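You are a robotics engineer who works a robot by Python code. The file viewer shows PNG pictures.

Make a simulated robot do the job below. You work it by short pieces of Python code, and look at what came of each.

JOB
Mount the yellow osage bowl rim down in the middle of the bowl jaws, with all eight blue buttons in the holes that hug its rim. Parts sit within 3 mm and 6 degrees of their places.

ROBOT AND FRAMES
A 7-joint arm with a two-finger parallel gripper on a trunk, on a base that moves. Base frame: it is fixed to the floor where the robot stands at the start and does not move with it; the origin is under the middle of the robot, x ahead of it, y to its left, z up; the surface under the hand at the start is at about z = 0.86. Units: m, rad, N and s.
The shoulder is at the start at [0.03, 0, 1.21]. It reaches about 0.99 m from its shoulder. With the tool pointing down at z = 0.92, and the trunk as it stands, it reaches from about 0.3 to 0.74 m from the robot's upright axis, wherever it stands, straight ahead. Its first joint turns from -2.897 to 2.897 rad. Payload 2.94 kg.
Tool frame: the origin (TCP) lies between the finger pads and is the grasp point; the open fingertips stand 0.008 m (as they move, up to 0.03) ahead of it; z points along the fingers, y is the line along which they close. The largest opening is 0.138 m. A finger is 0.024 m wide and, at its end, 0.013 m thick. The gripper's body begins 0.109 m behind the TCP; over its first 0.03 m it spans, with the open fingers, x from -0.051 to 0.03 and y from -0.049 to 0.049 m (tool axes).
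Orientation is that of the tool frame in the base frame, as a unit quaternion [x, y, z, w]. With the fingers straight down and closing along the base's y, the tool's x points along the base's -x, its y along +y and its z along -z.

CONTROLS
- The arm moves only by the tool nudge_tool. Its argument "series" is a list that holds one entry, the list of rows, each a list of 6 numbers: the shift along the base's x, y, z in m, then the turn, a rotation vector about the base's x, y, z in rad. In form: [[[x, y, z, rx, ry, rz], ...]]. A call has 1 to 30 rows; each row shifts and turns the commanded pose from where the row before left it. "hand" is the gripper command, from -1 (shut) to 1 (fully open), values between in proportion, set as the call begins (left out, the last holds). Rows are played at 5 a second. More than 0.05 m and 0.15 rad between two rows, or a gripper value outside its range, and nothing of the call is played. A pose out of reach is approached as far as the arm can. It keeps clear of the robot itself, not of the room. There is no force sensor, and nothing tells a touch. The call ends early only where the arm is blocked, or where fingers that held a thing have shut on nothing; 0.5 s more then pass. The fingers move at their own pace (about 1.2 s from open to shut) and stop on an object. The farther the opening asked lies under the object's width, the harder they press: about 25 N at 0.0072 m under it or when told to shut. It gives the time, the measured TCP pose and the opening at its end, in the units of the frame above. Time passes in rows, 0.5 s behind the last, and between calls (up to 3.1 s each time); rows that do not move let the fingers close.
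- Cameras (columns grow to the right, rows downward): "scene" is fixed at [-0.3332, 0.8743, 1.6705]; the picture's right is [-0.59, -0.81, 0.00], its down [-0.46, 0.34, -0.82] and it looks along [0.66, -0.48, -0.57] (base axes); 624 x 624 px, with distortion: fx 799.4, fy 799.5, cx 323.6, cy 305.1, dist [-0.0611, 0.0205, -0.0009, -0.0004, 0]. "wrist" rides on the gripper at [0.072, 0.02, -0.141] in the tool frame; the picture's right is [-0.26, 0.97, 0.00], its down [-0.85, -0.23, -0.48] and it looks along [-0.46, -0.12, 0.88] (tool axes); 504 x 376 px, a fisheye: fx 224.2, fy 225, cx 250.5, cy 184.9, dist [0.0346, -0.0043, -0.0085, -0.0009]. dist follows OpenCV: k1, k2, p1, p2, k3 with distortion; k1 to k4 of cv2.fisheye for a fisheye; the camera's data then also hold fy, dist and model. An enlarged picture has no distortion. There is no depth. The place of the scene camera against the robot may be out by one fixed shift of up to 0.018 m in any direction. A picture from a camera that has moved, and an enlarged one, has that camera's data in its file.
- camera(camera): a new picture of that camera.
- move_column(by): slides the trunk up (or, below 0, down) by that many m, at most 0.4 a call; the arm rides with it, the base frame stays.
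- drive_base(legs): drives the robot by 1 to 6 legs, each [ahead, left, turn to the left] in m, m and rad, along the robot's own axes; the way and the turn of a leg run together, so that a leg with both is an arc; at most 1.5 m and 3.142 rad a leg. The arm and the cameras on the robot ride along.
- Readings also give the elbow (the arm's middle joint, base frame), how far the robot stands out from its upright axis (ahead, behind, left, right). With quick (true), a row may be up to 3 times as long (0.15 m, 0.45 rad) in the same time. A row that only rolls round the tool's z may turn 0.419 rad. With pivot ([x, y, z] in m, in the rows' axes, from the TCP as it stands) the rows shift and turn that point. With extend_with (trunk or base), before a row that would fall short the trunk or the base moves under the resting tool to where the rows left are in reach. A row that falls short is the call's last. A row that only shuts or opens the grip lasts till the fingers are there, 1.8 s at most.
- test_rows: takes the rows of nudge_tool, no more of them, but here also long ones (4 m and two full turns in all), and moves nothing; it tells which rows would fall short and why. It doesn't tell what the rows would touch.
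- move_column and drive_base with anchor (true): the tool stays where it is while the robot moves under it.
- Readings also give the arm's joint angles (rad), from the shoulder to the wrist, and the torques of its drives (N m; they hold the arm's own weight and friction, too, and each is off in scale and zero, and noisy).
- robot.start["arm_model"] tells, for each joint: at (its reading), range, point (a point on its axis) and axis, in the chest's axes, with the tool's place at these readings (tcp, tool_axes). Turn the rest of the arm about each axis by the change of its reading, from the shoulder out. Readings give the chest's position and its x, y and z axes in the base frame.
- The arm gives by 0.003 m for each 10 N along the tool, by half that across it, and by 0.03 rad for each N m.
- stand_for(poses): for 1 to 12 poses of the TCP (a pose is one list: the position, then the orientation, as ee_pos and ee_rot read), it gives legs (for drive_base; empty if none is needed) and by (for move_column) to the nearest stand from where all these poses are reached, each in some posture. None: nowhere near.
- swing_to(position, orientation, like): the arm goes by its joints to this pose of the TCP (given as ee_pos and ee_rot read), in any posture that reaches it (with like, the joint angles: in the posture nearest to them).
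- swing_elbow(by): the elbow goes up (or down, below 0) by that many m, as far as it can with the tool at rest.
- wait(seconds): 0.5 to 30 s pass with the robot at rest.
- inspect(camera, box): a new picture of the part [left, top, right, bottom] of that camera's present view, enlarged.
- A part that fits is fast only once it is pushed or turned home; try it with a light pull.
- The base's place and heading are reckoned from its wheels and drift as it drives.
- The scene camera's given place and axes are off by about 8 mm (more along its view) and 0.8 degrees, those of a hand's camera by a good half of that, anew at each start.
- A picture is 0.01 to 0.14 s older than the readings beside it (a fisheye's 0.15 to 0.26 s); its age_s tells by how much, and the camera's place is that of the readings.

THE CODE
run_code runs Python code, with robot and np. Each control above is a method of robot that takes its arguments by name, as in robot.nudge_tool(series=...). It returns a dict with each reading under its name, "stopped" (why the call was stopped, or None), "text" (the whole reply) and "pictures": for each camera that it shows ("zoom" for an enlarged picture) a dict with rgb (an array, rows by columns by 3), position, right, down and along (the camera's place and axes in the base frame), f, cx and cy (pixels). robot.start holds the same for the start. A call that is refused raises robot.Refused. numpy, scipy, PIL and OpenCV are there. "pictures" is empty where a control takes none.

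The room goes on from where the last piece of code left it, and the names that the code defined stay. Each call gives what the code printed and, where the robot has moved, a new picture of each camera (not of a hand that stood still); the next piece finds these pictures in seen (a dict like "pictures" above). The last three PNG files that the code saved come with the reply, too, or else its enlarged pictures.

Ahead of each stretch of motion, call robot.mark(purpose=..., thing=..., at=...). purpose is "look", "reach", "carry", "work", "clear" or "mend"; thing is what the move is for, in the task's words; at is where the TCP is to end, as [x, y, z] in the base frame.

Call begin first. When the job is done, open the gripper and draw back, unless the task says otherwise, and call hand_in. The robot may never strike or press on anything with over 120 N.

Request:
begin()

```text
The code runs in /workdir/runs/start0.
time: 0.0
ee_pos: [0.3537, -0.013, 1.1791]
ee_rot: [0.001, 1.0, 0.0, 0.001]
opening: 0.138
joint angles: [-0.709, -0.148, -0.684, 2.128, -0.103, 1.131, 0.073]
joint torques: [0.48, -5.51, 0.64, -7.76, 0.04, 0.04, -0.01]
elbow: [0.0223, -0.0349, 1.5703]
trunk travel left (down, up): [-0.43, 0.024]
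robot x, y, heading: [0.001, -0.0028, 0.003]
stands out: [0.405, 0.283, 0.283, 0.283]
chest position: [-0.0013, -0.0008, 1.2094]
chest axes: [[1.0, 0.0, 0.0], [0.0, 1.0, 0.0], [0.0, 0.0, 1.0]]
at 0 s; pictures: scene, wrist
```

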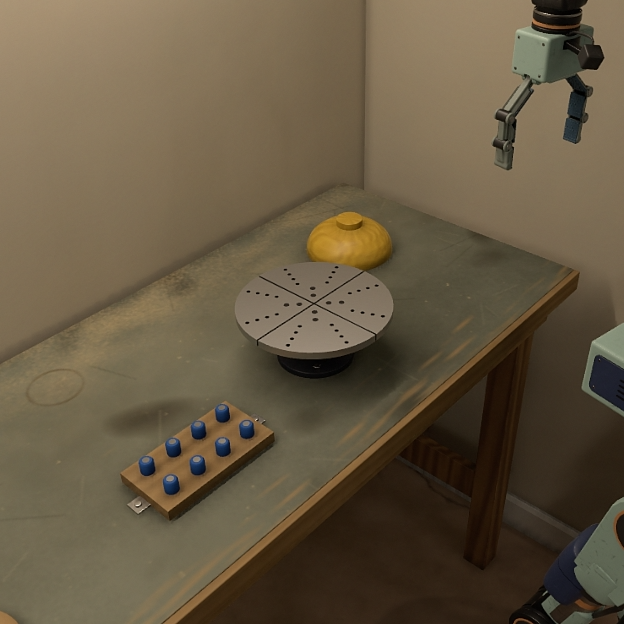

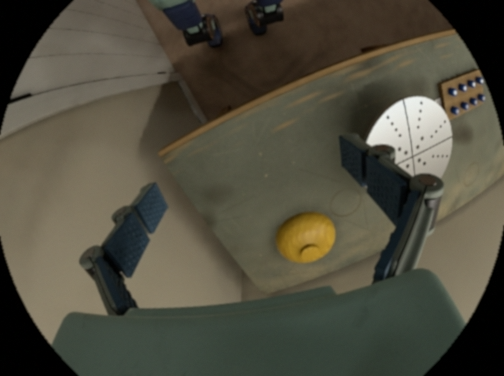

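```python
import pprint
s=robot.start
print(s.keys())
for k,v in s.items():
    if k not in('pictures',): print(k, v)
for c,p in s['pictures'].items():
    print(c,{k:v for k,v in p.items() if k!='rgb'})
z1=robot.inspect(camera='scene',box=[224,200,404,380])
z2=robot.inspect(camera='scene',box=[112,380,282,550])
for z in (z1,z2):
    print({k:v for k,v in z['pictures']['zoom'].items() if k!='rgb'}, z['pictures']['zoom']['rgb'].shape)
print(z1['text'])
```

```text
dict_keys(['stopped', 'text', 'time', 'ee_pos', 'ee_rot', 'opening', 'joint angles', 'joint torques', 'elbow', 'trunk travel left (down, up)', 'robot x, y, heading', 'stands out', 'chest position', 'chest axes', 'pictures', 'arm_model'])
stopped None
text time: 0.0
ee_pos: [0.3537, -0.013, 1.1791]
ee_rot: [0.001, 1.0, 0.0, 0.001]
opening: 0.138
joint angles: [-0.709, -0.148, -0.684, 2.128, -0.103, 1.131, 0.073]
joint torques: [0.48, -5.51, 0.64, -7.76, 0.04, 0.04, -0.01]
elbow: [0.0223, -0.0349, 1.5703]
trunk travel left (down, up): [-0.43, 0.024]
robot x, y, heading: [0.001, -0.0028, 0.003]
stands out: [0.405, 0.283, 0.283, 0.283]
chest position: [-0.0013, -0.0008, 1.2094]
chest axes: [[1.0, 0.0, 0.0], [0.0, 1.0, 0.0], [0.0, 0.0, 1.0]]
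time 0.0
ee_pos [0.3537, -0.013, 1.1791]
ee_rot [0.001, 1.0, 0.0, 0.001]
opening 0.138
joint angles [-0.709, -0.148, -0.684, 2.128, -0.103, 1.131, 0.073]
joint torques [0.48, -5.51, 0.64, -7.76, 0.04, 0.04, -0.01]
elbow [0.0223, -0.0349, 1.5703]
trunk travel left (down, up) [-0.43, 0.024]
robot x, y, heading [0.001, -0.0028, 0.003]
stands out [0.405, 0.283, 0.283, 0.283]
chest position [-0.0013, -0.0008, 1.2094]
chest axes [[1.0, 0.0, 0.0], [0.0, 1.0, 0.0], [0.0, 0.0, 1.0]]
arm_model {'at': [-0.70808, -0.14853, -0.68365, 2.12738, -0.10332, 1.13167, 0.07418], 'range': [[-2.86234, 2.86234], [-1.46608, 2.05949], [-2.56563, 2.56563], [0.03491, 2.56563], [-2.86234, 2.86234], [-2.00713, 2.00713], [-3.00197, 3.00197]], 'point': [[0.03, 0.0, -0.14], [0.03, 0.0, 0.0], [0.0179, -0.0104, 0.1068], [0.0235, -0.034, 0.36], [0.1393, -0.0289, 0.3431], [0.3541, -0.013, 0.242], [0.3541, -0.013, 0.172]], 'axis': [[0.0, 0.0, -1.0], [-0.6504, 0.7596, 0.0], [-0.1124, -0.0962, 0.989], [-0.0299, 0.9952, 0.0934], [0.9027, 0.067, -0.4251], [-0.074, 0.9973, 0.0], [0.0, 0.0, -1.0]], 'slides': [False, False, False, False, False, False, False], 'tcp': [0.3541, -0.013, -0.03], 'tool_axes': [[-1.0, 0.0, 0.0], [0.0, 1.0, 0.0], [0.0, 0.0, -1.0]]}
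scene {'position': array([-0.3332,  0.8743,  1.6705]), 'right': array([-0.5867, -0.8098,  0.    ]), 'down': array([-0.4645,  0.3365, -0.8192]), 'along': array([ 0.6634, -0.4806, -0.5736]), 'f': 799.4, 'cx': 323.6, 'cy': 305.1, 'fy': 799.5, 'dist': array([-0.0611,  0.0205, -0.0009, -0.0004,  0.    ]), 'model': 'radial', 'age_s': 0.115}
wrist {'position': array([0.2824, 0.0063, 1.3216]), 'right': array([0.262 , 0.9651, 0.0017]), 'down': array([ 0.8482, -0.2312,  0.4766]), 'along': array([ 0.4604, -0.1234, -0.8791]), 'f': 224.2, 'cx': 250.5, 'cy': 184.9, 'fy': 225.0, 'dist': array([ 0.0346, -0.0043, -0.0085, -0.0009]), 'model': 'fisheye', 'age_s': 0.221}
{'position': array([-0.3332,  0.8743,  1.6705]), 'right': array([-0.5867, -0.8098,  0.    ]), 'down': array([-0.4645,  0.3365, -0.8192]), 'along': array([ 0.6634, -0.4806, -0.5736]), 'f': 2766.4, 'cx': 345.2, 'cy': 364.2, 'age_s': 0.115} (624, 624, 3)
{'position': array([-0.3332,  0.8743,  1.6705]), 'right': array([-0.5867, -0.8098,  0.    ]), 'down': array([-0.4645,  0.3365, -0.8192]), 'along': array([ 0.6634, -0.4806, -0.5736]), 'f': 2892.7, 'cx': 773.8, 'cy': -271.4, 'age_s': 0.115} (624, 624, 3)
3.46 times; it has an f, cx and cy of its own
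at 0 s; pictures: 002_zoom.png, 003_zoom.png
```

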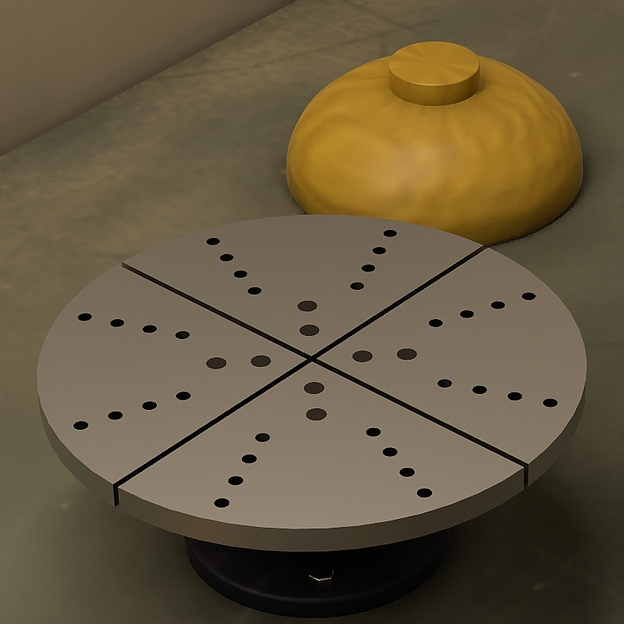

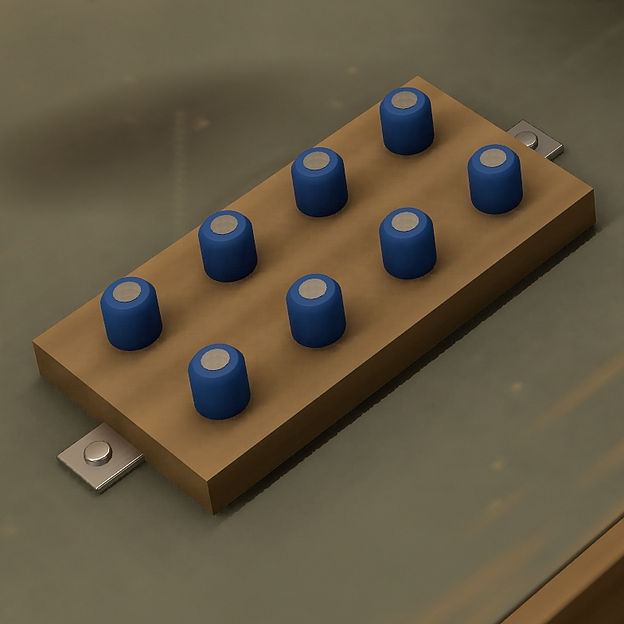

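```python
import cv2, pickle
from PIL import Image
Z={}
def zoom(cam,box,name=None):
    r=robot.inspect(camera=cam,box=list(box))
    p=r['pictures']['zoom']
    if name: Z[name]=p
    return p
Z['s_plate']=z1['pictures']['zoom']; Z['s_rack']=z2['pictures']['zoom']
a=zoom('wrist',[350,85,470,205],'w_plate')
b=zoom('wrist',[266,197,346,277],'w_bowl')
c=zoom('wrist',[424,55,504,135],'w_rack')
for p in (a,b,c): print({k:v for k,v in p.items() if k!='rgb'},p['rgb'].shape)
```

```text
{'position': array([0.2824, 0.0063, 1.3216]), 'right': array([0.262 , 0.9651, 0.0017]), 'down': array([ 0.8482, -0.2312,  0.4766]), 'along': array([ 0.4604, -0.1234, -0.8791]), 'f': 446.5, 'cx': -211.3, 'cy': 384.8, 'age_s': 0.221} (504, 504, 3)
{'position': array([0.2824, 0.0063, 1.3216]), 'right': array([0.262 , 0.9651, 0.0017]), 'down': array([ 0.8482, -0.2312,  0.4766]), 'along': array([ 0.4604, -0.1234, -0.8791]), 'f': 1235.9, 'cx': -85.5, 'cy': -64.3, 'age_s': 0.221} (504, 504, 3)
{'position': array([0.2824, 0.0063, 1.3216]), 'right': array([0.262 , 0.9651, 0.0017]), 'down': array([ 0.8482, -0.2312,  0.4766]), 'along': array([ 0.4604, -0.1234, -0.8791]), 'f': 270.1, 'cx': -75.4, 'cy': 579.0, 'age_s': 0.221} (504, 504, 3)
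at 0 s; pictures: 004_zoom.png, 005_zoom.png, 006_zoom.png
```

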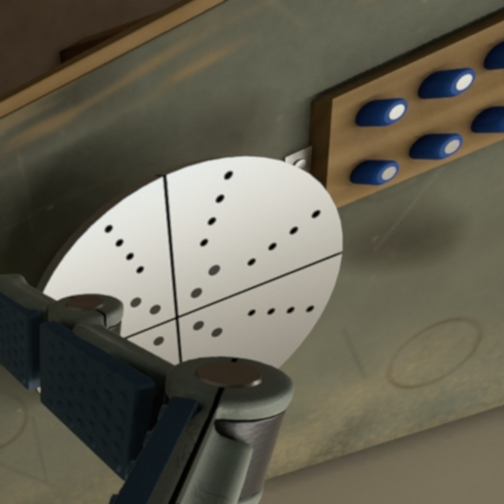

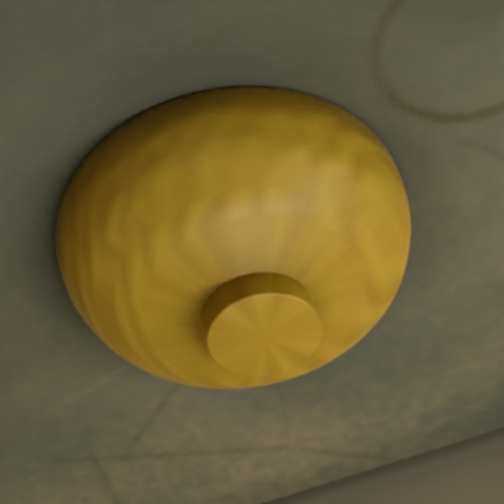

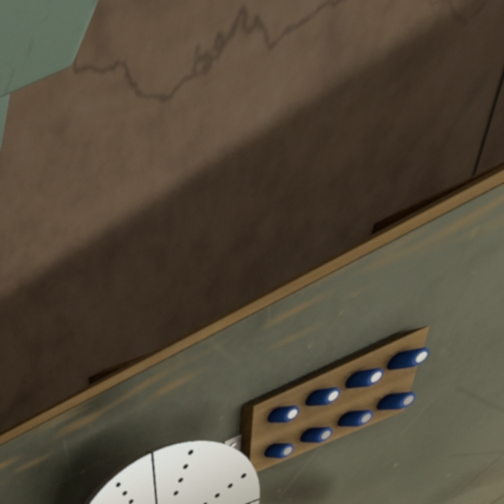

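```python
from scipy.spatial.transform import Rotation as Rot
from scipy.optimize import least_squares
np.set_printoptions(precision=4,suppress=True,linewidth=160)
def camR(p): 
    M=np.array([p['right'],p['down'],p['along']],float).T
    u,s_,vt=np.linalg.svd(M); return u@vt
def rayc(p,uv):
    uv=np.atleast_2d(np.array(uv,float))
    K=np.array([[p['f'],0,p['cx']],[0,p.get('fy',p['f']),p['cy']],[0,0,1.]])
    if p.get('model')=='fisheye':
        n=cv2.fisheye.undistortPoints(uv.reshape(-1,1,2),K,np.array(p['dist'],float)).reshape(-1,2)
    elif p.get('model')=='radial':
        n=cv2.undistortPoints(uv.reshape(-1,1,2),K,np.array(p['dist'],float)).reshape(-1,2)
    else: n=(uv-[p['cx'],p['cy']])/p['f']
    d=np.c_[n,np.ones(len(n))]
    return d/np.linalg.norm(d,axis=1,keepdims=True)
def ray(p,uv): return rayc(p,uv)@camR(p).T
def onz(p,uv,z):
    d=ray(p,uv); o=np.array(p['position'])
    return o+d*((z-o[2])/d[:,2])[:,None]
def proj(p,X):
    X=np.atleast_2d(np.array(X,float)); c=(X-p['position'])@camR(p)
    K=np.array([[p['f'],0,p['cx']],[0,p.get('fy',p['f']),p['cy']],[0,0,1.]])
    if p.get('model')=='fisheye':
        return cv2.fisheye.projectPoints(c.reshape(-1,1,3),np.zeros(3),np.zeros(3),K,np.array(p['dist'],float))[0].reshape(-1,2)
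    if p.get('model')=='radial':
        return cv2.projectPoints(c.reshape(-1,1,3),np.zeros(3),np.zeros(3),K,np.array(p['dist'],float))[0].reshape(-1,2)
    return c[:,:2]/c[:,2:]*p['f']+[p['cx'],p['cy']]
def tri(obs):
    A=np.zeros((3,3));b=np.zeros(3);L=[]
    for p,uv in obs:
        d=ray(p,uv)[0];o=np.array(p['position']);M=np.eye(3)-np.outer(d,d);A+=M;b+=M@o;L.append((M,o))
    X=np.linalg.solve(A,b)
    return X,[round(float(np.linalg.norm(M@(X-o))),4) for M,o in L]
print('plate c',tri([(Z['s_plate'],(312,358)),(Z['w_plate'],(177.5,317))]))
print('foot top',tri([(Z['s_plate'],(434,63)),(Z['w_bowl'],(264.5,334))]))
print('btn',tri([(Z['s_rack'],(404,100)),(Z['w_plate'],(389,173))]))
print('btn',tri([(Z['s_rack'],(493,158)),(Z['w_plate'],(397,111))]))
print('btn',tri([(Z['s_rack'],(215,360)),(Z['w_rack'],(421,356))]))
print('btn',tri([(Z['s_rack'],(126,292)),(Z['w_rack'],(409,400))]))
sc=s['pictures']['scene'];wr=s['pictures']['wrist']
print('table corner',tri([(sc,(579,271)),(wr,(160,153))]))
print(onz(sc,[(579,271),(165,623),(345,183),(0,362)],0.86))
```

```text
plate c (array([0.4953, 0.2912, 0.9632]), [0.0015, 0.0015])
foot top (array([0.7218, 0.0477, 0.9315]), [0.0032, 0.0032])
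btn (array([0.4381, 0.4955, 0.9005]), [0.001, 0.001])
btn (array([0.3885, 0.4848, 0.9013]), [0.0008, 0.0008])
btn (array([0.3614, 0.6174, 0.899 ]), [0.0016, 0.0016])
btn (array([0.4111, 0.6284, 0.8987]), [0.0021, 0.0021])
table corner (array([ 0.383 , -0.2205,  0.8904]), [0.0005, 0.0005])
[[ 0.4112 -0.2627  0.86  ]
 [ 0.1998  0.7105  0.86  ]
 [ 0.966  -0.1268  0.86  ]
 [ 0.7811  0.7137  0.86  ]]
at 0 s; pictures: none, as the robot has not moved
```

```python
def blob(p,uv,r=9,dark=True):
    g=cv2.cvtColor(p['rgb'],cv2.COLOR_RGB2GRAY).astype(float)
    u,v=uv
    for it in range(3):
        u0,v0=int(round(u)),int(round(v))
        y0,y1,x0,x1=max(v0-r,0),v0+r+1,max(u0-r,0),u0+r+1
        w=g[y0:y1,x0:x1]
        bg=np.median(np.r_[w[0],w[-1],w[:,0],w[:,-1]])
        d=(bg-w) if dark else (w-bg)
        m=np.clip((d/d.max()-0.25)/0.35,0,1)
        yy,xx=np.mgrid[y0:y0+w.shape[0],x0:x0+w.shape[1]]
        u,v=(m*xx).sum()/m.sum(),(m*yy).sum()/m.sum()
    return u,v
rows=[[(254,291),(240,274),(226,257),(213,241)],[(357,286),(368,268),(379,250),(390,233)],[(435,323),(467,314),(498,305),(528,296)],[(445,383),(479,390),(515,396),(550,403)],[(373,432),(390,452),(407,472),(424,493)],[(262,437),(249,458),(235,480),(221,503)],[(183,396),(149,405),(115,415),(81,425)],[(182,335),(149,329),(117,323),(85,317)]]
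P=Z['s_plate']
huv=np.array([[blob(P,q,11) for q in r] for r in rows])
zp=0.9632
H=onz(P,huv.reshape(-1,2),zp).reshape(8,4,3)
c0=H.reshape(-1,3).mean(0);print(c0)
print(np.linalg.norm(H-c0,axis=2))
print(np.degrees(np.arctan2(H[...,1]-c0[1],H[...,0]-c0[0])))
e=onz(P,[(37.5,372),(586,358),(312,214.5),(312,528)],zp);print(np.linalg.norm(e-c0,axis=1))
a=zoom('scene',[298,190,402,294],'s_bowl')
b=zoom('scene',[262,290,366,394],'s_chuck')
b=zoom('scene',[120,425,224,529],'s_rack2')
```

```text
[0.4973 0.2912 0.9632]
[[0.0615 0.0772 0.0932 0.1089]
 [0.0625 0.0787 0.0949 0.1111]
 [0.0629 0.0792 0.0954 0.1117]
 [0.0618 0.0778 0.0938 0.1098]
 [0.0614 0.0773 0.0933 0.1092]
 [0.0626 0.0787 0.0948 0.111 ]
 [0.0629 0.0791 0.0952 0.1114]
 [0.0618 0.0776 0.0935 0.1094]]
[[  -9.7157   -9.7102   -9.7125   -9.7458]
 [ -54.942   -54.9867  -55.0011  -55.0355]
 [ -98.9481  -98.9822  -99.0266  -99.0232]
 [-143.8054 -143.7801 -143.6983 -143.7689]
 [ 170.1748  170.1555  170.1782  170.1832]
 [ 124.8481  124.8441  124.8644  124.868 ]
 [  80.9315   80.9102   80.9449   80.9357]
 [  36.256    36.3112   36.2507   36.2869]]
[0.122  0.1228 0.1216 0.1219]
at 0 s; pictures: 007_zoom.png, 008_zoom.png, 009_zoom.png
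```

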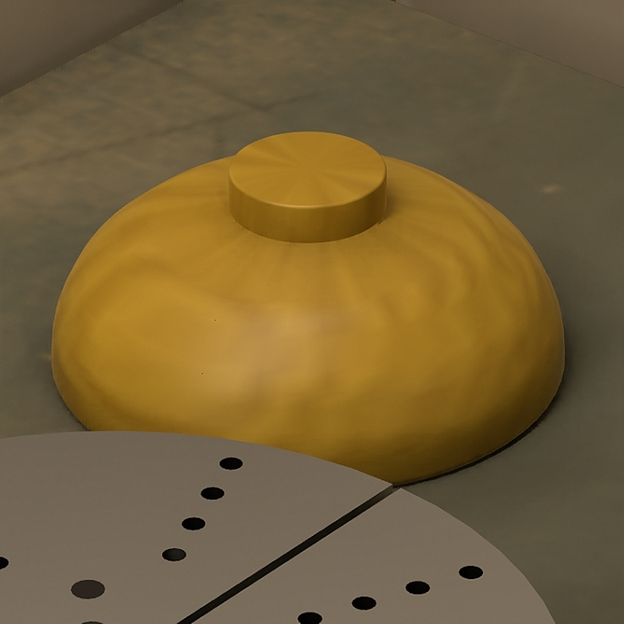

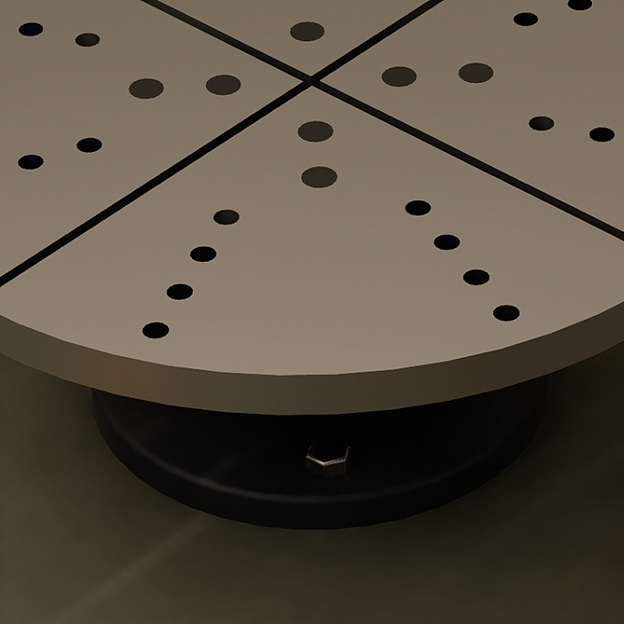

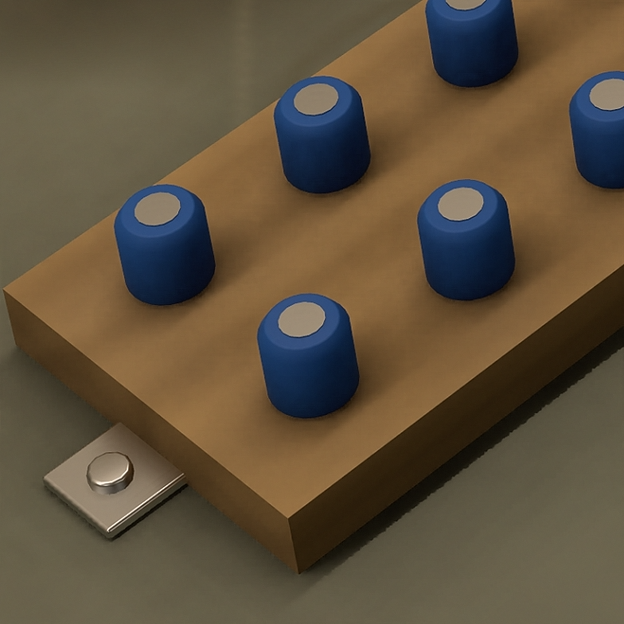

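```python
a=zoom('scene',[484,72,598,186],'s_fing0')
b=zoom('wrist',[70,170,190,290],'w_fL0')
c=zoom('wrist',[325,115,445,235],'w_fR0')
def Ryaw(deg): return Rot.from_euler('z',deg,degrees=True)*Rot.from_quat([0,1,0,0])
def pose(p,yaw): return list(map(float,p))+list(map(float,Ryaw(yaw).as_quat()))
ps=[pose([0.411,0.632,0.91],54),pose([0.361,0.62,0.91],54),pose([0.411,0.632,1.02],54),pose([0.725,0.048,0.94],0),pose([0.725,0.048,1.1],0),pose([0.497,0.291,1.0],54)]
print(robot.stand_for(poses=ps)['text'])
```

```text
legs: [[0.15, 0.15, 0.0]]
by: 0.0
at 0 s; pictures: scene, wrist, 010_zoom.png, 011_zoom.png, 012_zoom.png
```

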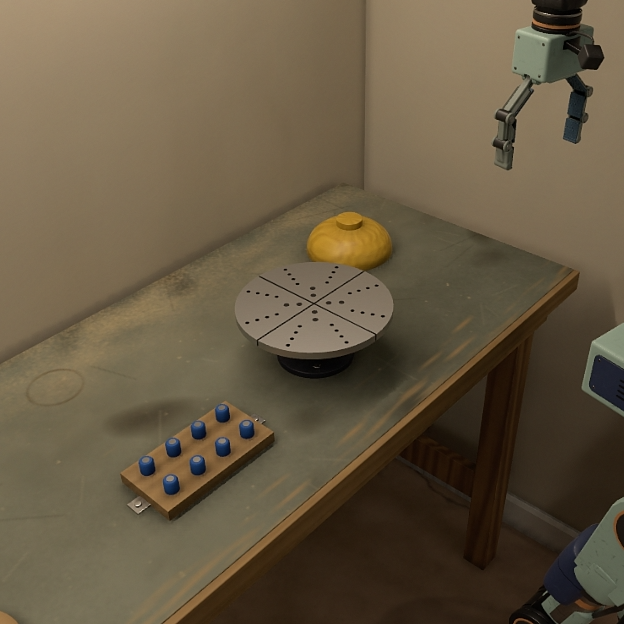

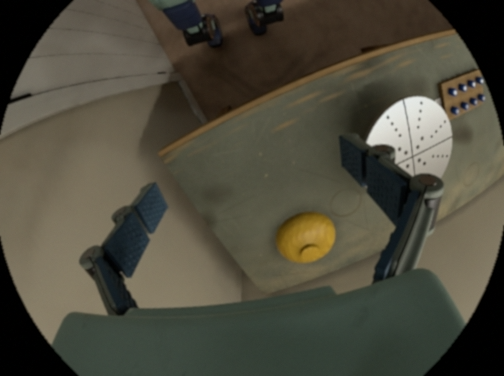

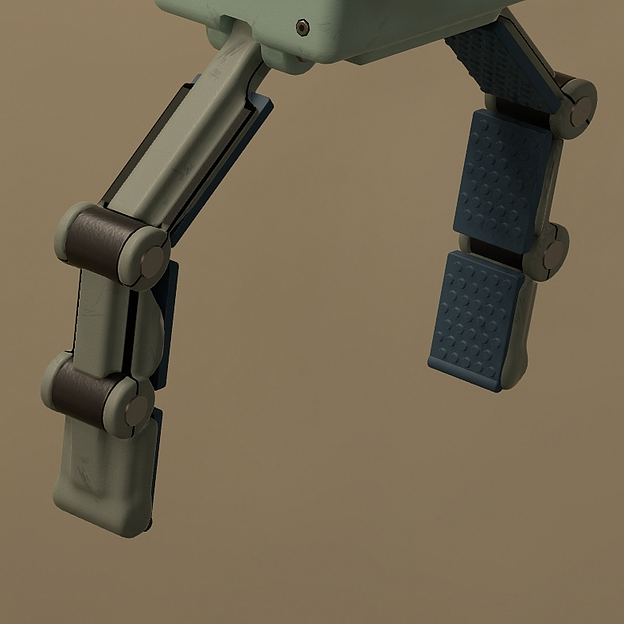

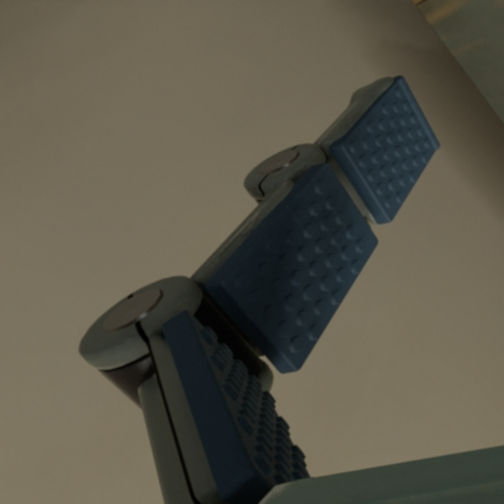

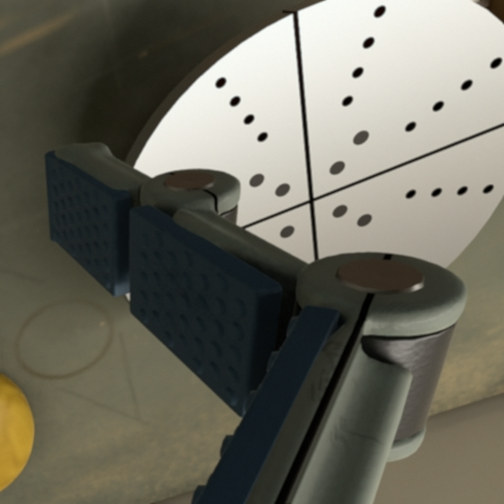

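```python
for uv in [(583,385),(590,343),(621,324),(623,415),(545,580),(512,615)]:
    d=ray(sc,uv)[0];o=sc['position']
    print(uv,[np.round(o+d*(y-o[1])/d[1],3) for y in (0.2,0.1,0.0,-0.1)])
print('leg',onz(sc,[(483,569)],0.0), onz(sc,[(579,289)],0.83))
def state():
    return robot.camera(camera='wrist')
cur=np.array(s['ee_pos'])
for sh in [(0,0.1),(0.02,0.12),(0.04,0.13),(0.06,0.14),(0.08,0.15)]:
    print('shift',sh)
    for tgt,yaw in [([0.411,0.632,0.91],54),([0.411,0.632,1.0],54),([0.728,0.045,0.94],0),([0.728,0.045,1.1],0)]:
        d=np.array(tgt)-[sh[0],sh[1],0]-cur
        r=robot.test_rows(series=[[list(map(float,d))+[0,0,float(np.radians(yaw))]]])
        print('   ',tgt,r['text'][:200].replace('\n',' | '))
```

```text
(583, 385) [array([0.069, 0.2  , 1.049]), array([0.129, 0.1  , 0.956]), array([0.189, 0.   , 0.864]), array([ 0.248, -0.1  ,  0.772])]
(590, 343) [array([0.074, 0.2  , 1.109]), array([0.134, 0.1  , 1.026]), array([0.194, 0.   , 0.943]), array([ 0.255, -0.1  ,  0.86 ])]
(621, 324) [array([0.042, 0.2  , 1.155]), array([0.098, 0.1  , 1.079]), array([0.153, 0.   , 1.003]), array([ 0.209, -0.1  ,  0.926])]
(623, 415) [array([0.01 , 0.2  , 1.044]), array([0.061, 0.1  , 0.951]), array([0.112, 0.   , 0.859]), array([ 0.163, -0.1  ,  0.766])]
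(545, 580) [array([0.052, 0.2  , 0.69 ]), array([0.109, 0.1  , 0.544]), array([0.166, 0.   , 0.399]), array([ 0.223, -0.1  ,  0.253])]
(512, 615) [array([0.091, 0.2  , 0.556]), array([0.154, 0.1  , 0.391]), array([0.217, 0.   , 0.226]), array([ 0.28, -0.1 ,  0.06])]
leg [[ 0.437  -0.1743  0.    ]] [[ 0.3972 -0.254   0.83  ]]
shift (0, 0.1)
    [0.411, 0.632, 0.91] every row is in reach
    [0.411, 0.632, 1.0] every row is in reach
    [0.728, 0.045, 0.94] every row is in reach
    [0.728, 0.045, 1.1] would fall short: row 1 (row 1: the arm is stretched; short by 0.007 m and 0.0 rad; no clear posture reaches the last pose from here; it does with the base 0.1 m ahead and 0.0 to the left; it does wit
shift (0.02, 0.12)
    [0.411, 0.632, 0.91] every row is in reach
    [0.411, 0.632, 1.0] every row is in reach
    [0.728, 0.045, 0.94] every row is in reach
    [0.728, 0.045, 1.1] every row is in reach
shift (0.04, 0.13)
    [0.411, 0.632, 0.91] every row is in reach
    [0.411, 0.632, 1.0] every row is in reach
    [0.728, 0.045, 0.94] every row is in reach
    [0.728, 0.045, 1.1] every row is in reach
shift (0.06, 0.14)
    [0.411, 0.632, 0.91] every row is in reach
    [0.411, 0.632, 1.0] every row is in reach
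    [0.728, 0.045, 0.94] every row is in reach
    [0.728, 0.045, 1.1] every row is in reach
shift (0.08, 0.15)
    [0.411, 0.632, 0.91] every row is in reach
    [0.411, 0.632, 1.0] every row is in reach
    [0.728, 0.045, 0.94] every row is in reach
    [0.728, 0.045, 1.1] every row is in reach
at 0 s; pictures: scene, wrist
```

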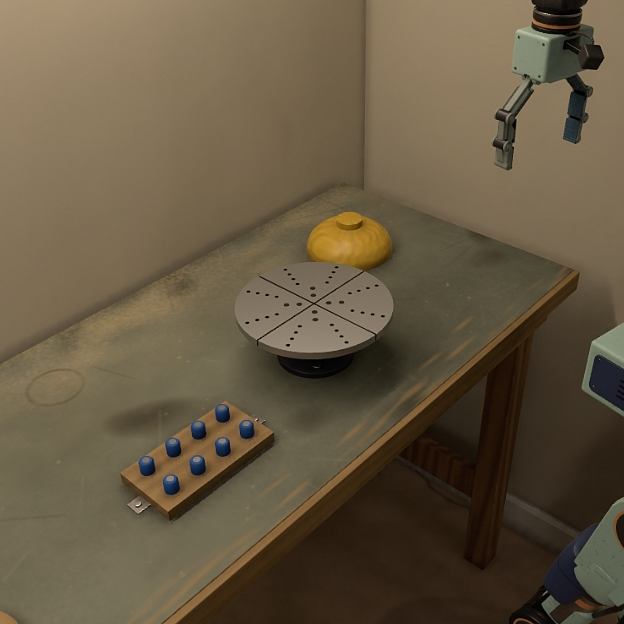

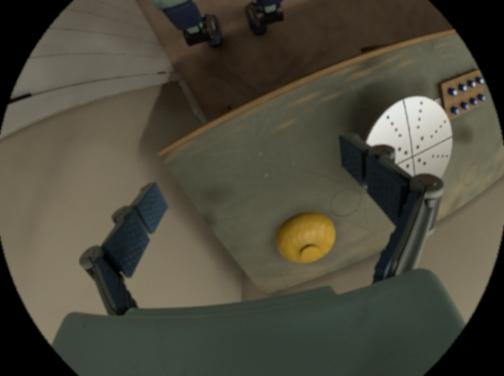

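```python
from scipy import ndimage as ndi
def gray(p): return cv2.cvtColor(p['rgb'],cv2.COLOR_RGB2GRAY).astype(float)
def samp(img,uv): 
    uv=np.asarray(uv); return ndi.map_coordinates(img,[uv[...,1],uv[...,0]],order=1,mode='nearest')
def circle_edges(p,img,c,r,w,n=48,sign=1,angs=None,minc=8):
    # edge pixels of a horizontal circle; sign=+1: brighter outside
    out=[]
    if angs is None: angs=np.linspace(0,2*np.pi,n,endpoint=False)
    t=np.linspace(r-w,r+w,61)
    h,wd=img.shape
    for a in angs:
        X=np.array(c)+np.c_[t*np.cos(a),t*np.sin(a),0*t]
        uv=proj(p,X)
        if uv.min()<1 or uv[:,0].max()>wd-2 or uv[:,1].max()>h-2: continue
        v=ndi.gaussian_filter1d(samp(img,uv),2)*sign
        g=np.gradient(v);i=int(np.argmax(g))
        if i<4 or i>56 or v[min(i+10,60)]-v[max(i-10,0)]<minc: continue
        lo,hi=i,i
        while lo>0 and g[lo-1]>0.3*g[i]: lo-=1
        while hi<60 and g[hi+1]>0.3*g[i]: hi+=1
        k=np.arange(lo,hi+1);ww=g[k]-0.3*g[i];ii=(k*ww).sum()/ww.sum()
        out.append([np.interp(ii,np.arange(61),uv[:,0]),np.interp(ii,np.arange(61),uv[:,1])])
    return np.array(out)
def fitcirc(xy,c,r):
    f=lambda q:(np.linalg.norm(xy-q[:2],axis=1)-q[2])*1000
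    R=least_squares(f,[c[0],c[1],r],loss='soft_l1',f_scale=0.1,x_scale=0.001)
    return R.x,float(np.sqrt(np.mean(f(R.x)**2)))
def circ(p,img,c,r,w,sign=1,it=2,**kw):
    c=np.array(c,float)
    for i in range(it):
        e=circle_edges(p,img,c,r,w,sign=sign,**kw)
        if len(e)<12: return None
        q,rms=fitcirc(onz(p,e,c[2])[:,:2],c,r)
        c[:2]=q[:2];r=q[2]
    return c,r,rms,len(e)
Hs=np.zeros((8,4,3));Hr=np.zeros((8,4))
for i in range(8):
    u=proj(sc,H[i].mean(0))[0]
    p=zoom('scene',[int(u[0])-52,int(u[1])-52,int(u[0])+52,int(u[1])+52])
    g=gray(p)
    for j in range(4):
        c,r,rms,n=circ(p,g,H[i,j],0.0033,0.0018)
        Hs[i,j]=c;Hr[i,j]=r
print(Hr*1000)
So=np.array(sc['position']);SR=camR(sc)
Hd=(Hs-So)/np.linalg.norm(Hs-So,axis=2,keepdims=True)   # nominal-frame rays
def pattern(cx,cy,z,a0,r0,dr,da=0):
    a=a0-np.arange(8)*np.pi/4+da*(np.arange(8)%2*2-1);r=r0+dr*np.arange(4)
    return np.stack([cx+np.outer(np.cos(a),r),cy+np.outer(np.sin(a),r),np.full((8,4),z)],-1)
def f(q):
    R=Rot.from_rotvec([q[0],q[1],0]).as_matrix()
    d=Hd@R.T; X=So+d*((zp-So[2])/d[...,2:])
    return ((X-pattern(q[2],q[3],zp,q[4],q[5],q[6],q[7]))[...,:2]).ravel()*1000
R=least_squares(f,[0,0,0.497,0.291,-0.16,0.062,0.016,0]);print(R.x,np.degrees(R.x[[0,1,4,7]]),np.sqrt(np.mean(R.fun**2)))
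fit0=R.x
Image.fromarray(np.zeros((8,8,3),np.uint8)).save('x.png')
```

```text
[[3.1602 3.1736 3.1655 3.1858]
 [3.1959 3.1733 3.1691 3.1849]
 [3.1887 3.1667 3.1872 3.1745]
 [3.1937 3.1836 3.1882 3.1843]
 [3.1817 3.1692 3.1793 3.1776]
 [3.1867 3.1734 3.1814 3.1794]
 [3.168  3.1819 3.166  3.1705]
 [3.1795 3.1564 3.1666 3.1681]]
[ 0.0131 -0.0133  0.5108  0.2976 -0.1773  0.0626  0.0162 -0.0001] [  0.7483  -0.7592 -10.1608  -0.0041] 0.03331279784042302
at 0 s; pictures: x.png
```

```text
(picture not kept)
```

```python
np.set_printoptions(precision=5,suppress=True,linewidth=160)
print(fit0)
SC={'rv':np.array([fit0[0],fit0[1],0.]),'dp':np.array([-0.0135,-0.0064,0.])}
def S(p):
    q=dict(p);R=Rot.from_rotvec(SC['rv']).as_matrix()@SR
    q['position']=So+SC['dp'];q['right'],q['down'],q['along']=R.T
    return q
buv=[(493,158),(405,221),(313,289),(215,360),(404,100),(316,160),(224,224),(126,292)]
zb=0.900
B0=onz(S(Z['s_rack']),buv,zb)
Bs=[];Bpics=[]
for b in B0:
    u=proj(S(sc),b)[0]
    p=zoom('scene',[int(u[0])-52,int(u[1])-52,int(u[0])+52,int(u[1])+52]);Bpics.append(p)
    img=p['rgb'][...,0].astype(float)
    c,r,rms,n=circ(S(p),img,b,0.0048,0.002,sign=-1);print(c,r,rms,n);Bs.append(c)
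Bs=np.array(Bs)
print(np.linalg.norm(np.diff(Bs.reshape(2,4,3),axis=1),axis=2),np.linalg.norm(Bs[4:]-Bs[:4],axis=1))
# camera-frame rays for later adjustment
def tocam(p,X): 
    c=(np.array(X)-p['position'])@camR(p); return c/np.linalg.norm(c,axis=-1,keepdims=True)
sB=tocam(S(sc),Bs); sH=tocam(sc,Hs)
p=Z['s_bowl'];Image.fromarray(p['rgb']).resize((1248,1248),Image.BICUBIC).save('a.png')
p=Bpics[3];Image.fromarray(p['rgb'][260:440,230:410]).resize((900,900),Image.BICUBIC).save('b.png')
```

```text
[ 0.01306 -0.01325  0.5108   0.29764 -0.17734  0.06262  0.01616 -0.00007]
[0.39022 0.48533 0.9    ] 0.0050574610398321385 0.03180804478486026 48
[0.38053 0.52994 0.9    ] 0.005056219940535542 0.035461550952245784 48
[0.37076 0.5745  0.9    ] 0.005062333601405587 0.031251767218406536 48
[0.36092 0.61907 0.9    ] 0.005062211528625094 0.027077222656524888 48
[0.43976 0.4962  0.9    ] 0.005057078869396972 0.028261593155761766 48
[0.43006 0.54076 0.9    ] 0.005055873367633448 0.028691284849785063 48
[0.42021 0.58532 0.9    ] 0.005060846007670694 0.03066473761996151 48
[0.4104 0.6299 0.9   ] 0.005063618656942724 0.032802099206856256 48
[[0.04565 0.04562 0.04565]
 [0.0456  0.04563 0.04564]] [0.05072 0.0507  0.05062 0.05065]
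at 0 s; pictures: a.png, b.png
```

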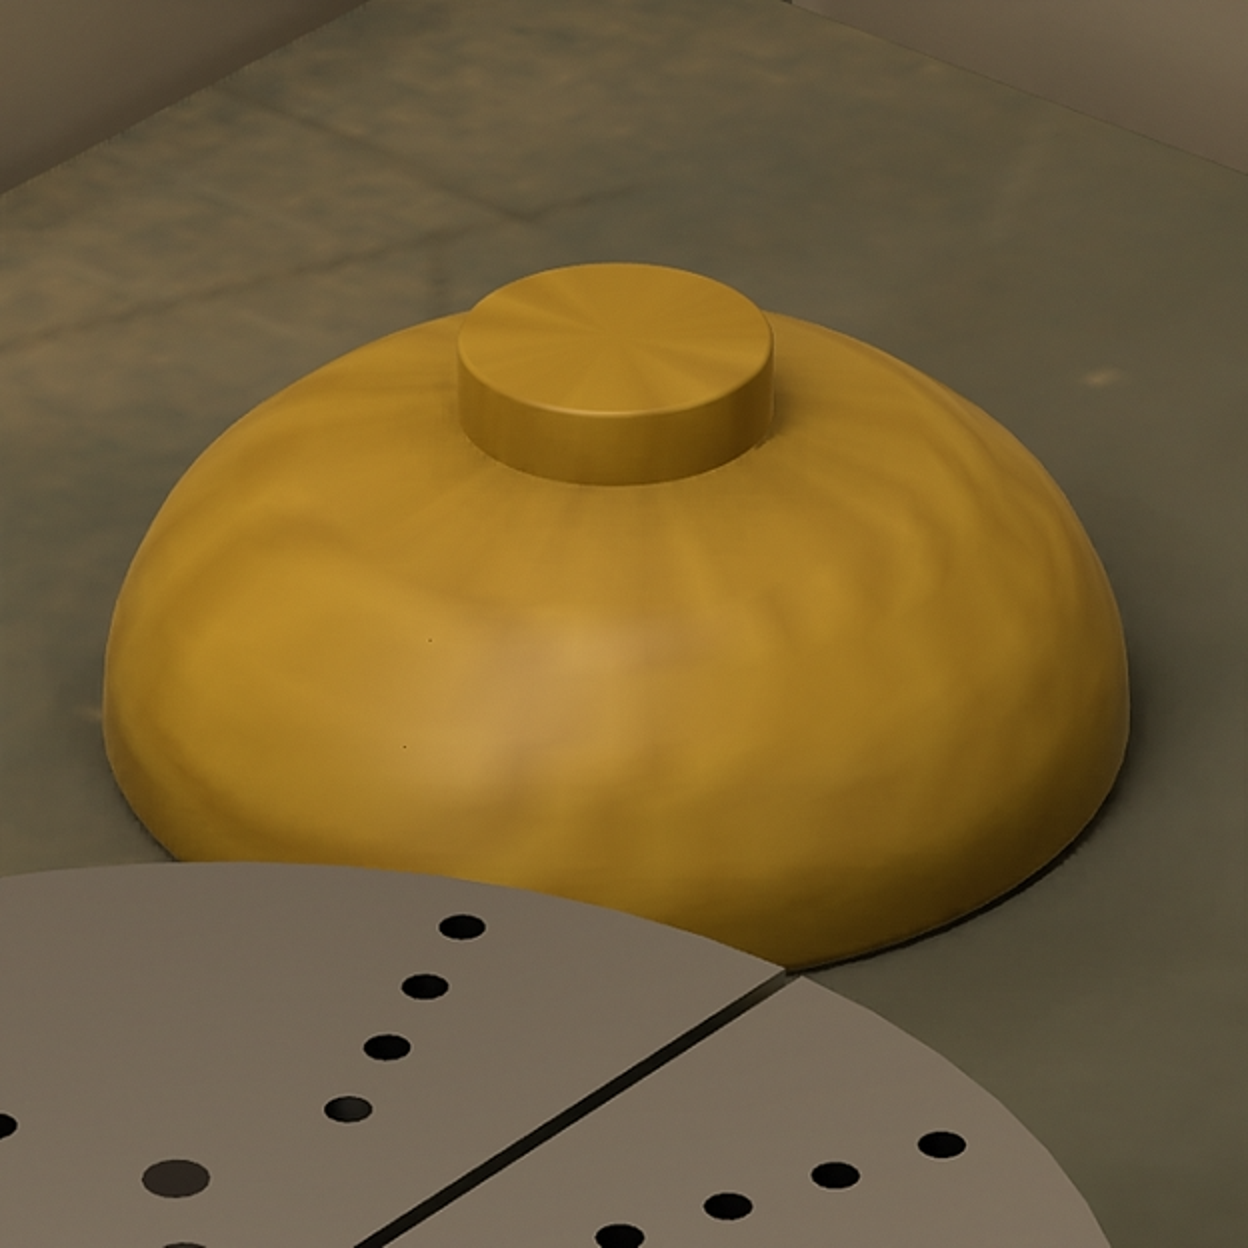

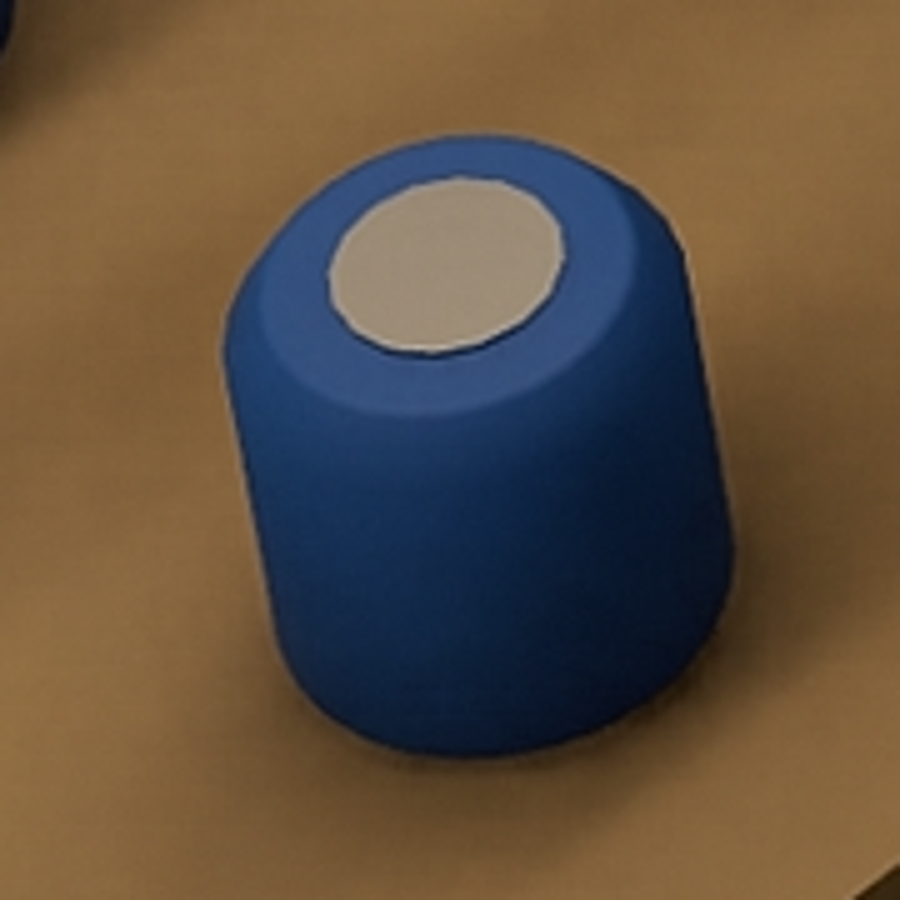

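```python
zp=0.960; zb=0.9002
SC['dp']=np.array([0,0,zp+0.7003-So[2]])
def s_on(dc,z):
    p=S(sc);d=dc@camR(p).T;return p['position']+d*((z-p['position'][2])/d[...,2:])
SC['dp'][:2]=np.array([0.4973,0.2912])-s_on(sH,zp).reshape(-1,3).mean(0)[:2]
Hs=s_on(sH,zp);Bs=s_on(sB,zb);print(SC,Bs)
print(np.linalg.norm(Hs-Hs.reshape(-1,3).mean(0),axis=2).mean(0))
def ring(c,r,n=90):
    a=np.linspace(0,2*np.pi,n);return np.array(c)+np.c_[r*np.cos(a),r*np.sin(a),0*a]
def overlay(p,curves,name,crop=None,k=2,gain=1.0):
    im=p['rgb']; x0=y0=0
    if crop is not None: x0,y0,x1,y1=crop; im=im[y0:y1,x0:x1]
    if gain!=1: im=np.clip(255*(im/255.)**(1/gain),0,255).astype(np.uint8)
    im=cv2.resize(np.ascontiguousarray(im),None,fx=k,fy=k,interpolation=cv2.INTER_CUBIC)
    cols=[(255,0,0),(0,255,0),(255,255,0),(0,255,255),(255,0,255)]
    for i,X in enumerate(curves):
        uv=(proj(p,X)-[x0,y0]+0.5)*k-0.5
        for u in uv:
            if np.abs(u).max()<5000: cv2.circle(im,(int(round(u[0]*16)),int(round(u[1]*16))),16,cols[i%5],-1,cv2.LINE_AA,4)
    Image.fromarray(im).save(name)
b=Bs[3]
overlay(S(Bpics[3]),[ring(b,0.005),ring(b-[0,0,0.0003],0.008),ring(b-[0,0,0.0043],0.010),ring(b-[0,0,0.0203],0.010),ring(b-[0,0,0.0223],0.010)],'b.png',(230,260,410,440),5,1.4)
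p=S(Z['s_bowl'])
rimuv=np.array([(104,720),(110,772),(130,812),(170,855),(800,969),(900,945),(1000,897),(1070,842),(1110,788),(1129,720)])/2-0.25
for zt in (0.856,0.86,0.864):
    X=onz(p,rimuv,zt);q,rms=fitcirc(X[:,:2],[0.72,0.05],0.083);print(zt,q,rms)
X=onz(p,rimuv,0.86);q,rms=fitcirc(X[:,:2],[0.72,0.05],0.083)
ftuv=np.array([(458,338),(480,298),(540,270),(620,262),(700,273),(755,300),(774,338),(750,379),(690,405),(615,414),(540,404),(480,377)])/2-0.25
for zt in (0.925,0.93,0.935):
    X=onz(p,ftuv,zt);q2,rms=fitcirc(X[:,:2],[0.72,0.05],0.025);print(zt,q2,rms)
overlay(p,[ring([q[0],q[1],0.86],q[2],200),ring([q[0],q[1],0.93],0.025),ring([q[0],q[1],0.917],0.025)],'a.png')
# rack corner heights
pr=S(Z['s_rack2'])
for zt in (0.878,0.88):
    X=onz(pr,[(289,518)],zt)[0]
    print(zt,[(round(h,3),proj(pr,X-[0,0,h])[0].round(1)) for h in (0.016,0.018,0.02)])
```

```text
{'rv': array([ 0.01306, -0.01325,  0.     ]), 'dp': array([-0.00514, -0.01214, -0.0102 ])} [[0.38863 0.48475 0.9002 ]
 [0.37907 0.52875 0.9002 ]
 [0.36944 0.57271 0.9002 ]
 [0.35972 0.61668 0.9002 ]
 [0.4375  0.49548 0.9002 ]
 [0.42793 0.53943 0.9002 ]
 [0.41821 0.58339 0.9002 ]
 [0.40854 0.62736 0.9002 ]]
[0.062   0.07799 0.09399 0.10999]
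0.856 [0.7312  0.04379 0.0835 ] 0.27933894132059184
0.86 [0.72588 0.04786 0.08309] 0.2779261241905098
0.864 [0.72056 0.05193 0.08267] 0.2765132047876602
0.925 [0.73176 0.04291 0.02521] 0.15449904852340587
0.93 [0.72448 0.04848 0.02504] 0.15342375018739804
0.935 [0.7172  0.05405 0.02487] 0.15234883205285926
0.878 [(0.016, array([298.7, 568.2])), (0.018, array([299.9, 574.4])), (0.02, array([301.1, 580.6]))]
0.88 [(0.016, array([298.7, 568.3])), (0.018, array([300. , 574.6])), (0.02, array([301.2, 580.8]))]
at 0 s; pictures: b.png, a.png
```

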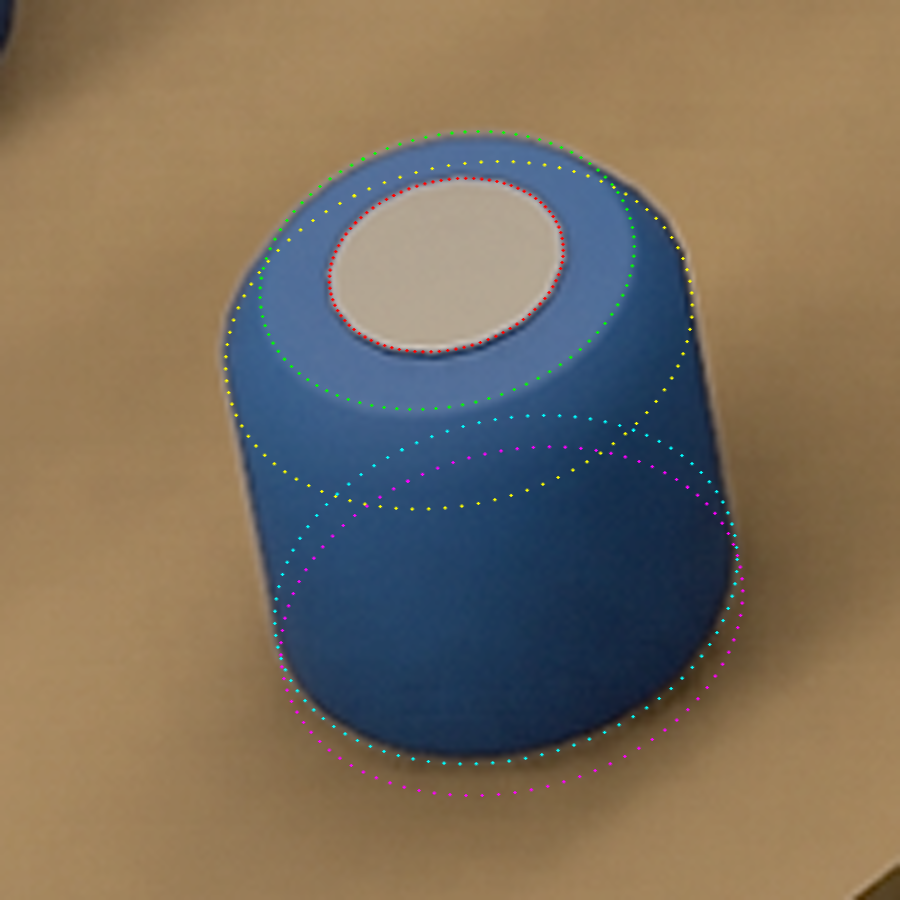

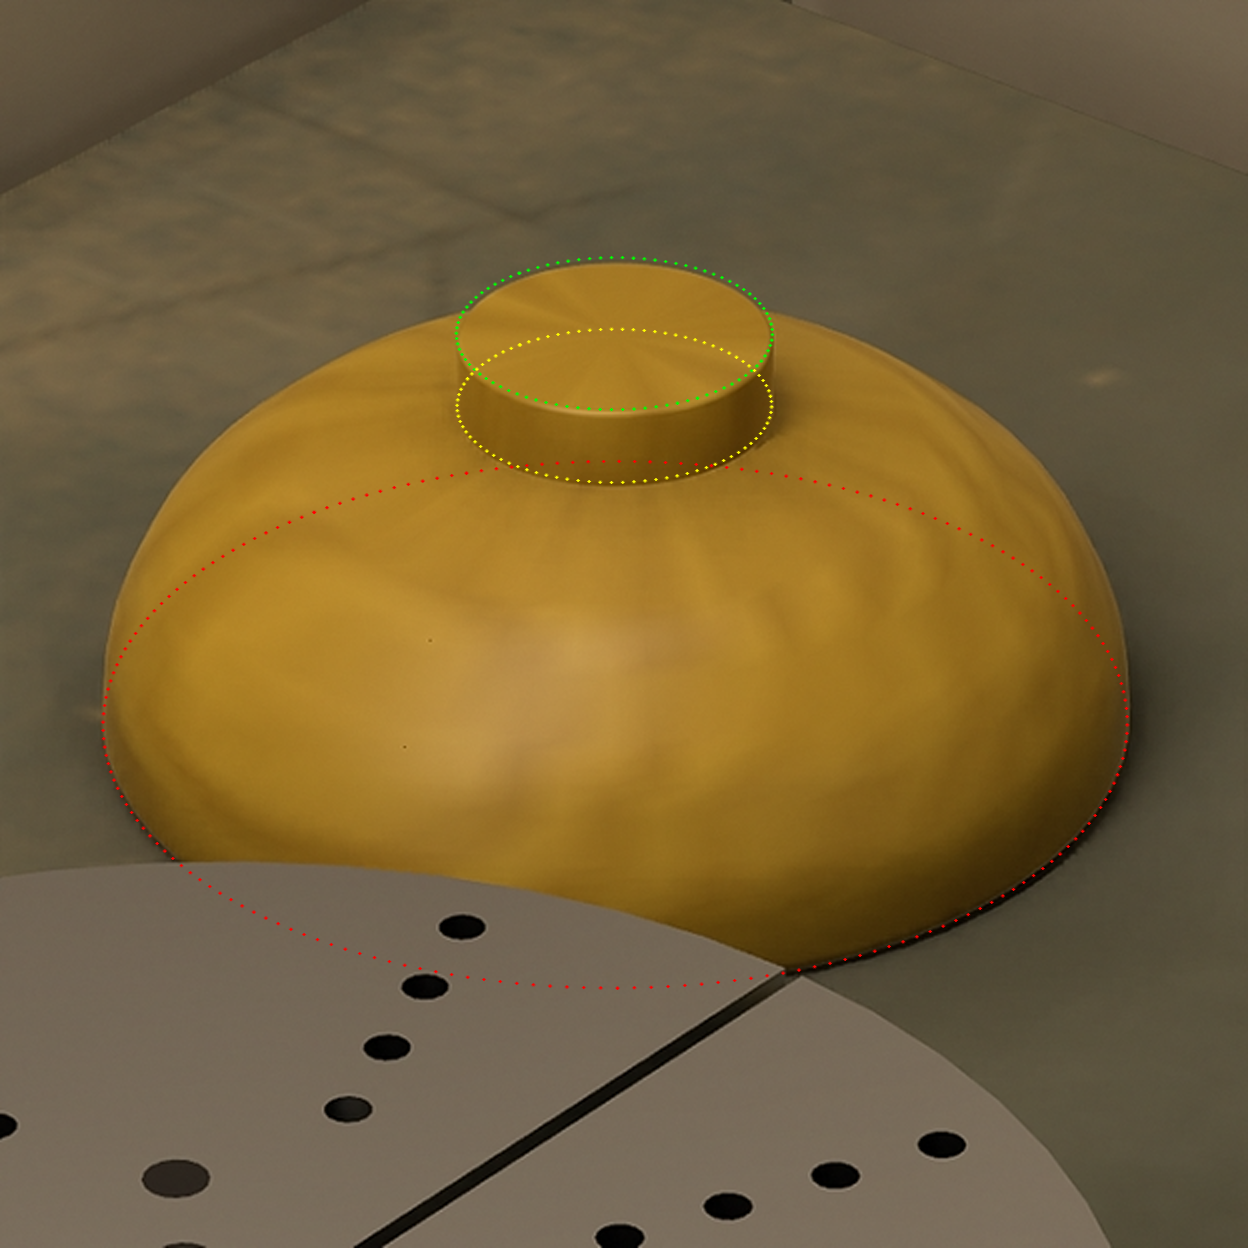

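```python
robot.mark(purpose='reach',thing='blue button (stand from which buttons, jaws and bowl are in reach)',at=[0.404,0.117,1.179])
r=robot.drive_base(legs=[[0.05,0.13,0.0]])
print(r['text'])
```

```text
time: 2.0
ee_pos: [0.4035, 0.1172, 1.18]
ee_rot: [0.001, 1.0, 0.0, 0.001]
opening: 0.138
joint angles: [-0.709, -0.148, -0.684, 2.128, -0.103, 1.131, 0.073]
joint torques: [0.48, -5.53, 0.61, -7.75, 0.06, 0.07, -0.03]
elbow: [0.0694, 0.0958, 1.5702]
trunk travel left (down, up): [-0.43, 0.024]
robot x, y, heading: [0.0485, 0.1294, -0.003]
stands out: [0.405, 0.283, 0.283, 0.283]
chest position: [0.0497, 0.1296, 1.2087]
chest axes: [[1.0, -0.0007, -0.0001], [0.0007, 1.0, -0.0001], [0.0001, 0.0001, 1.0]]
at 2 s; pictures: scene, wrist
```

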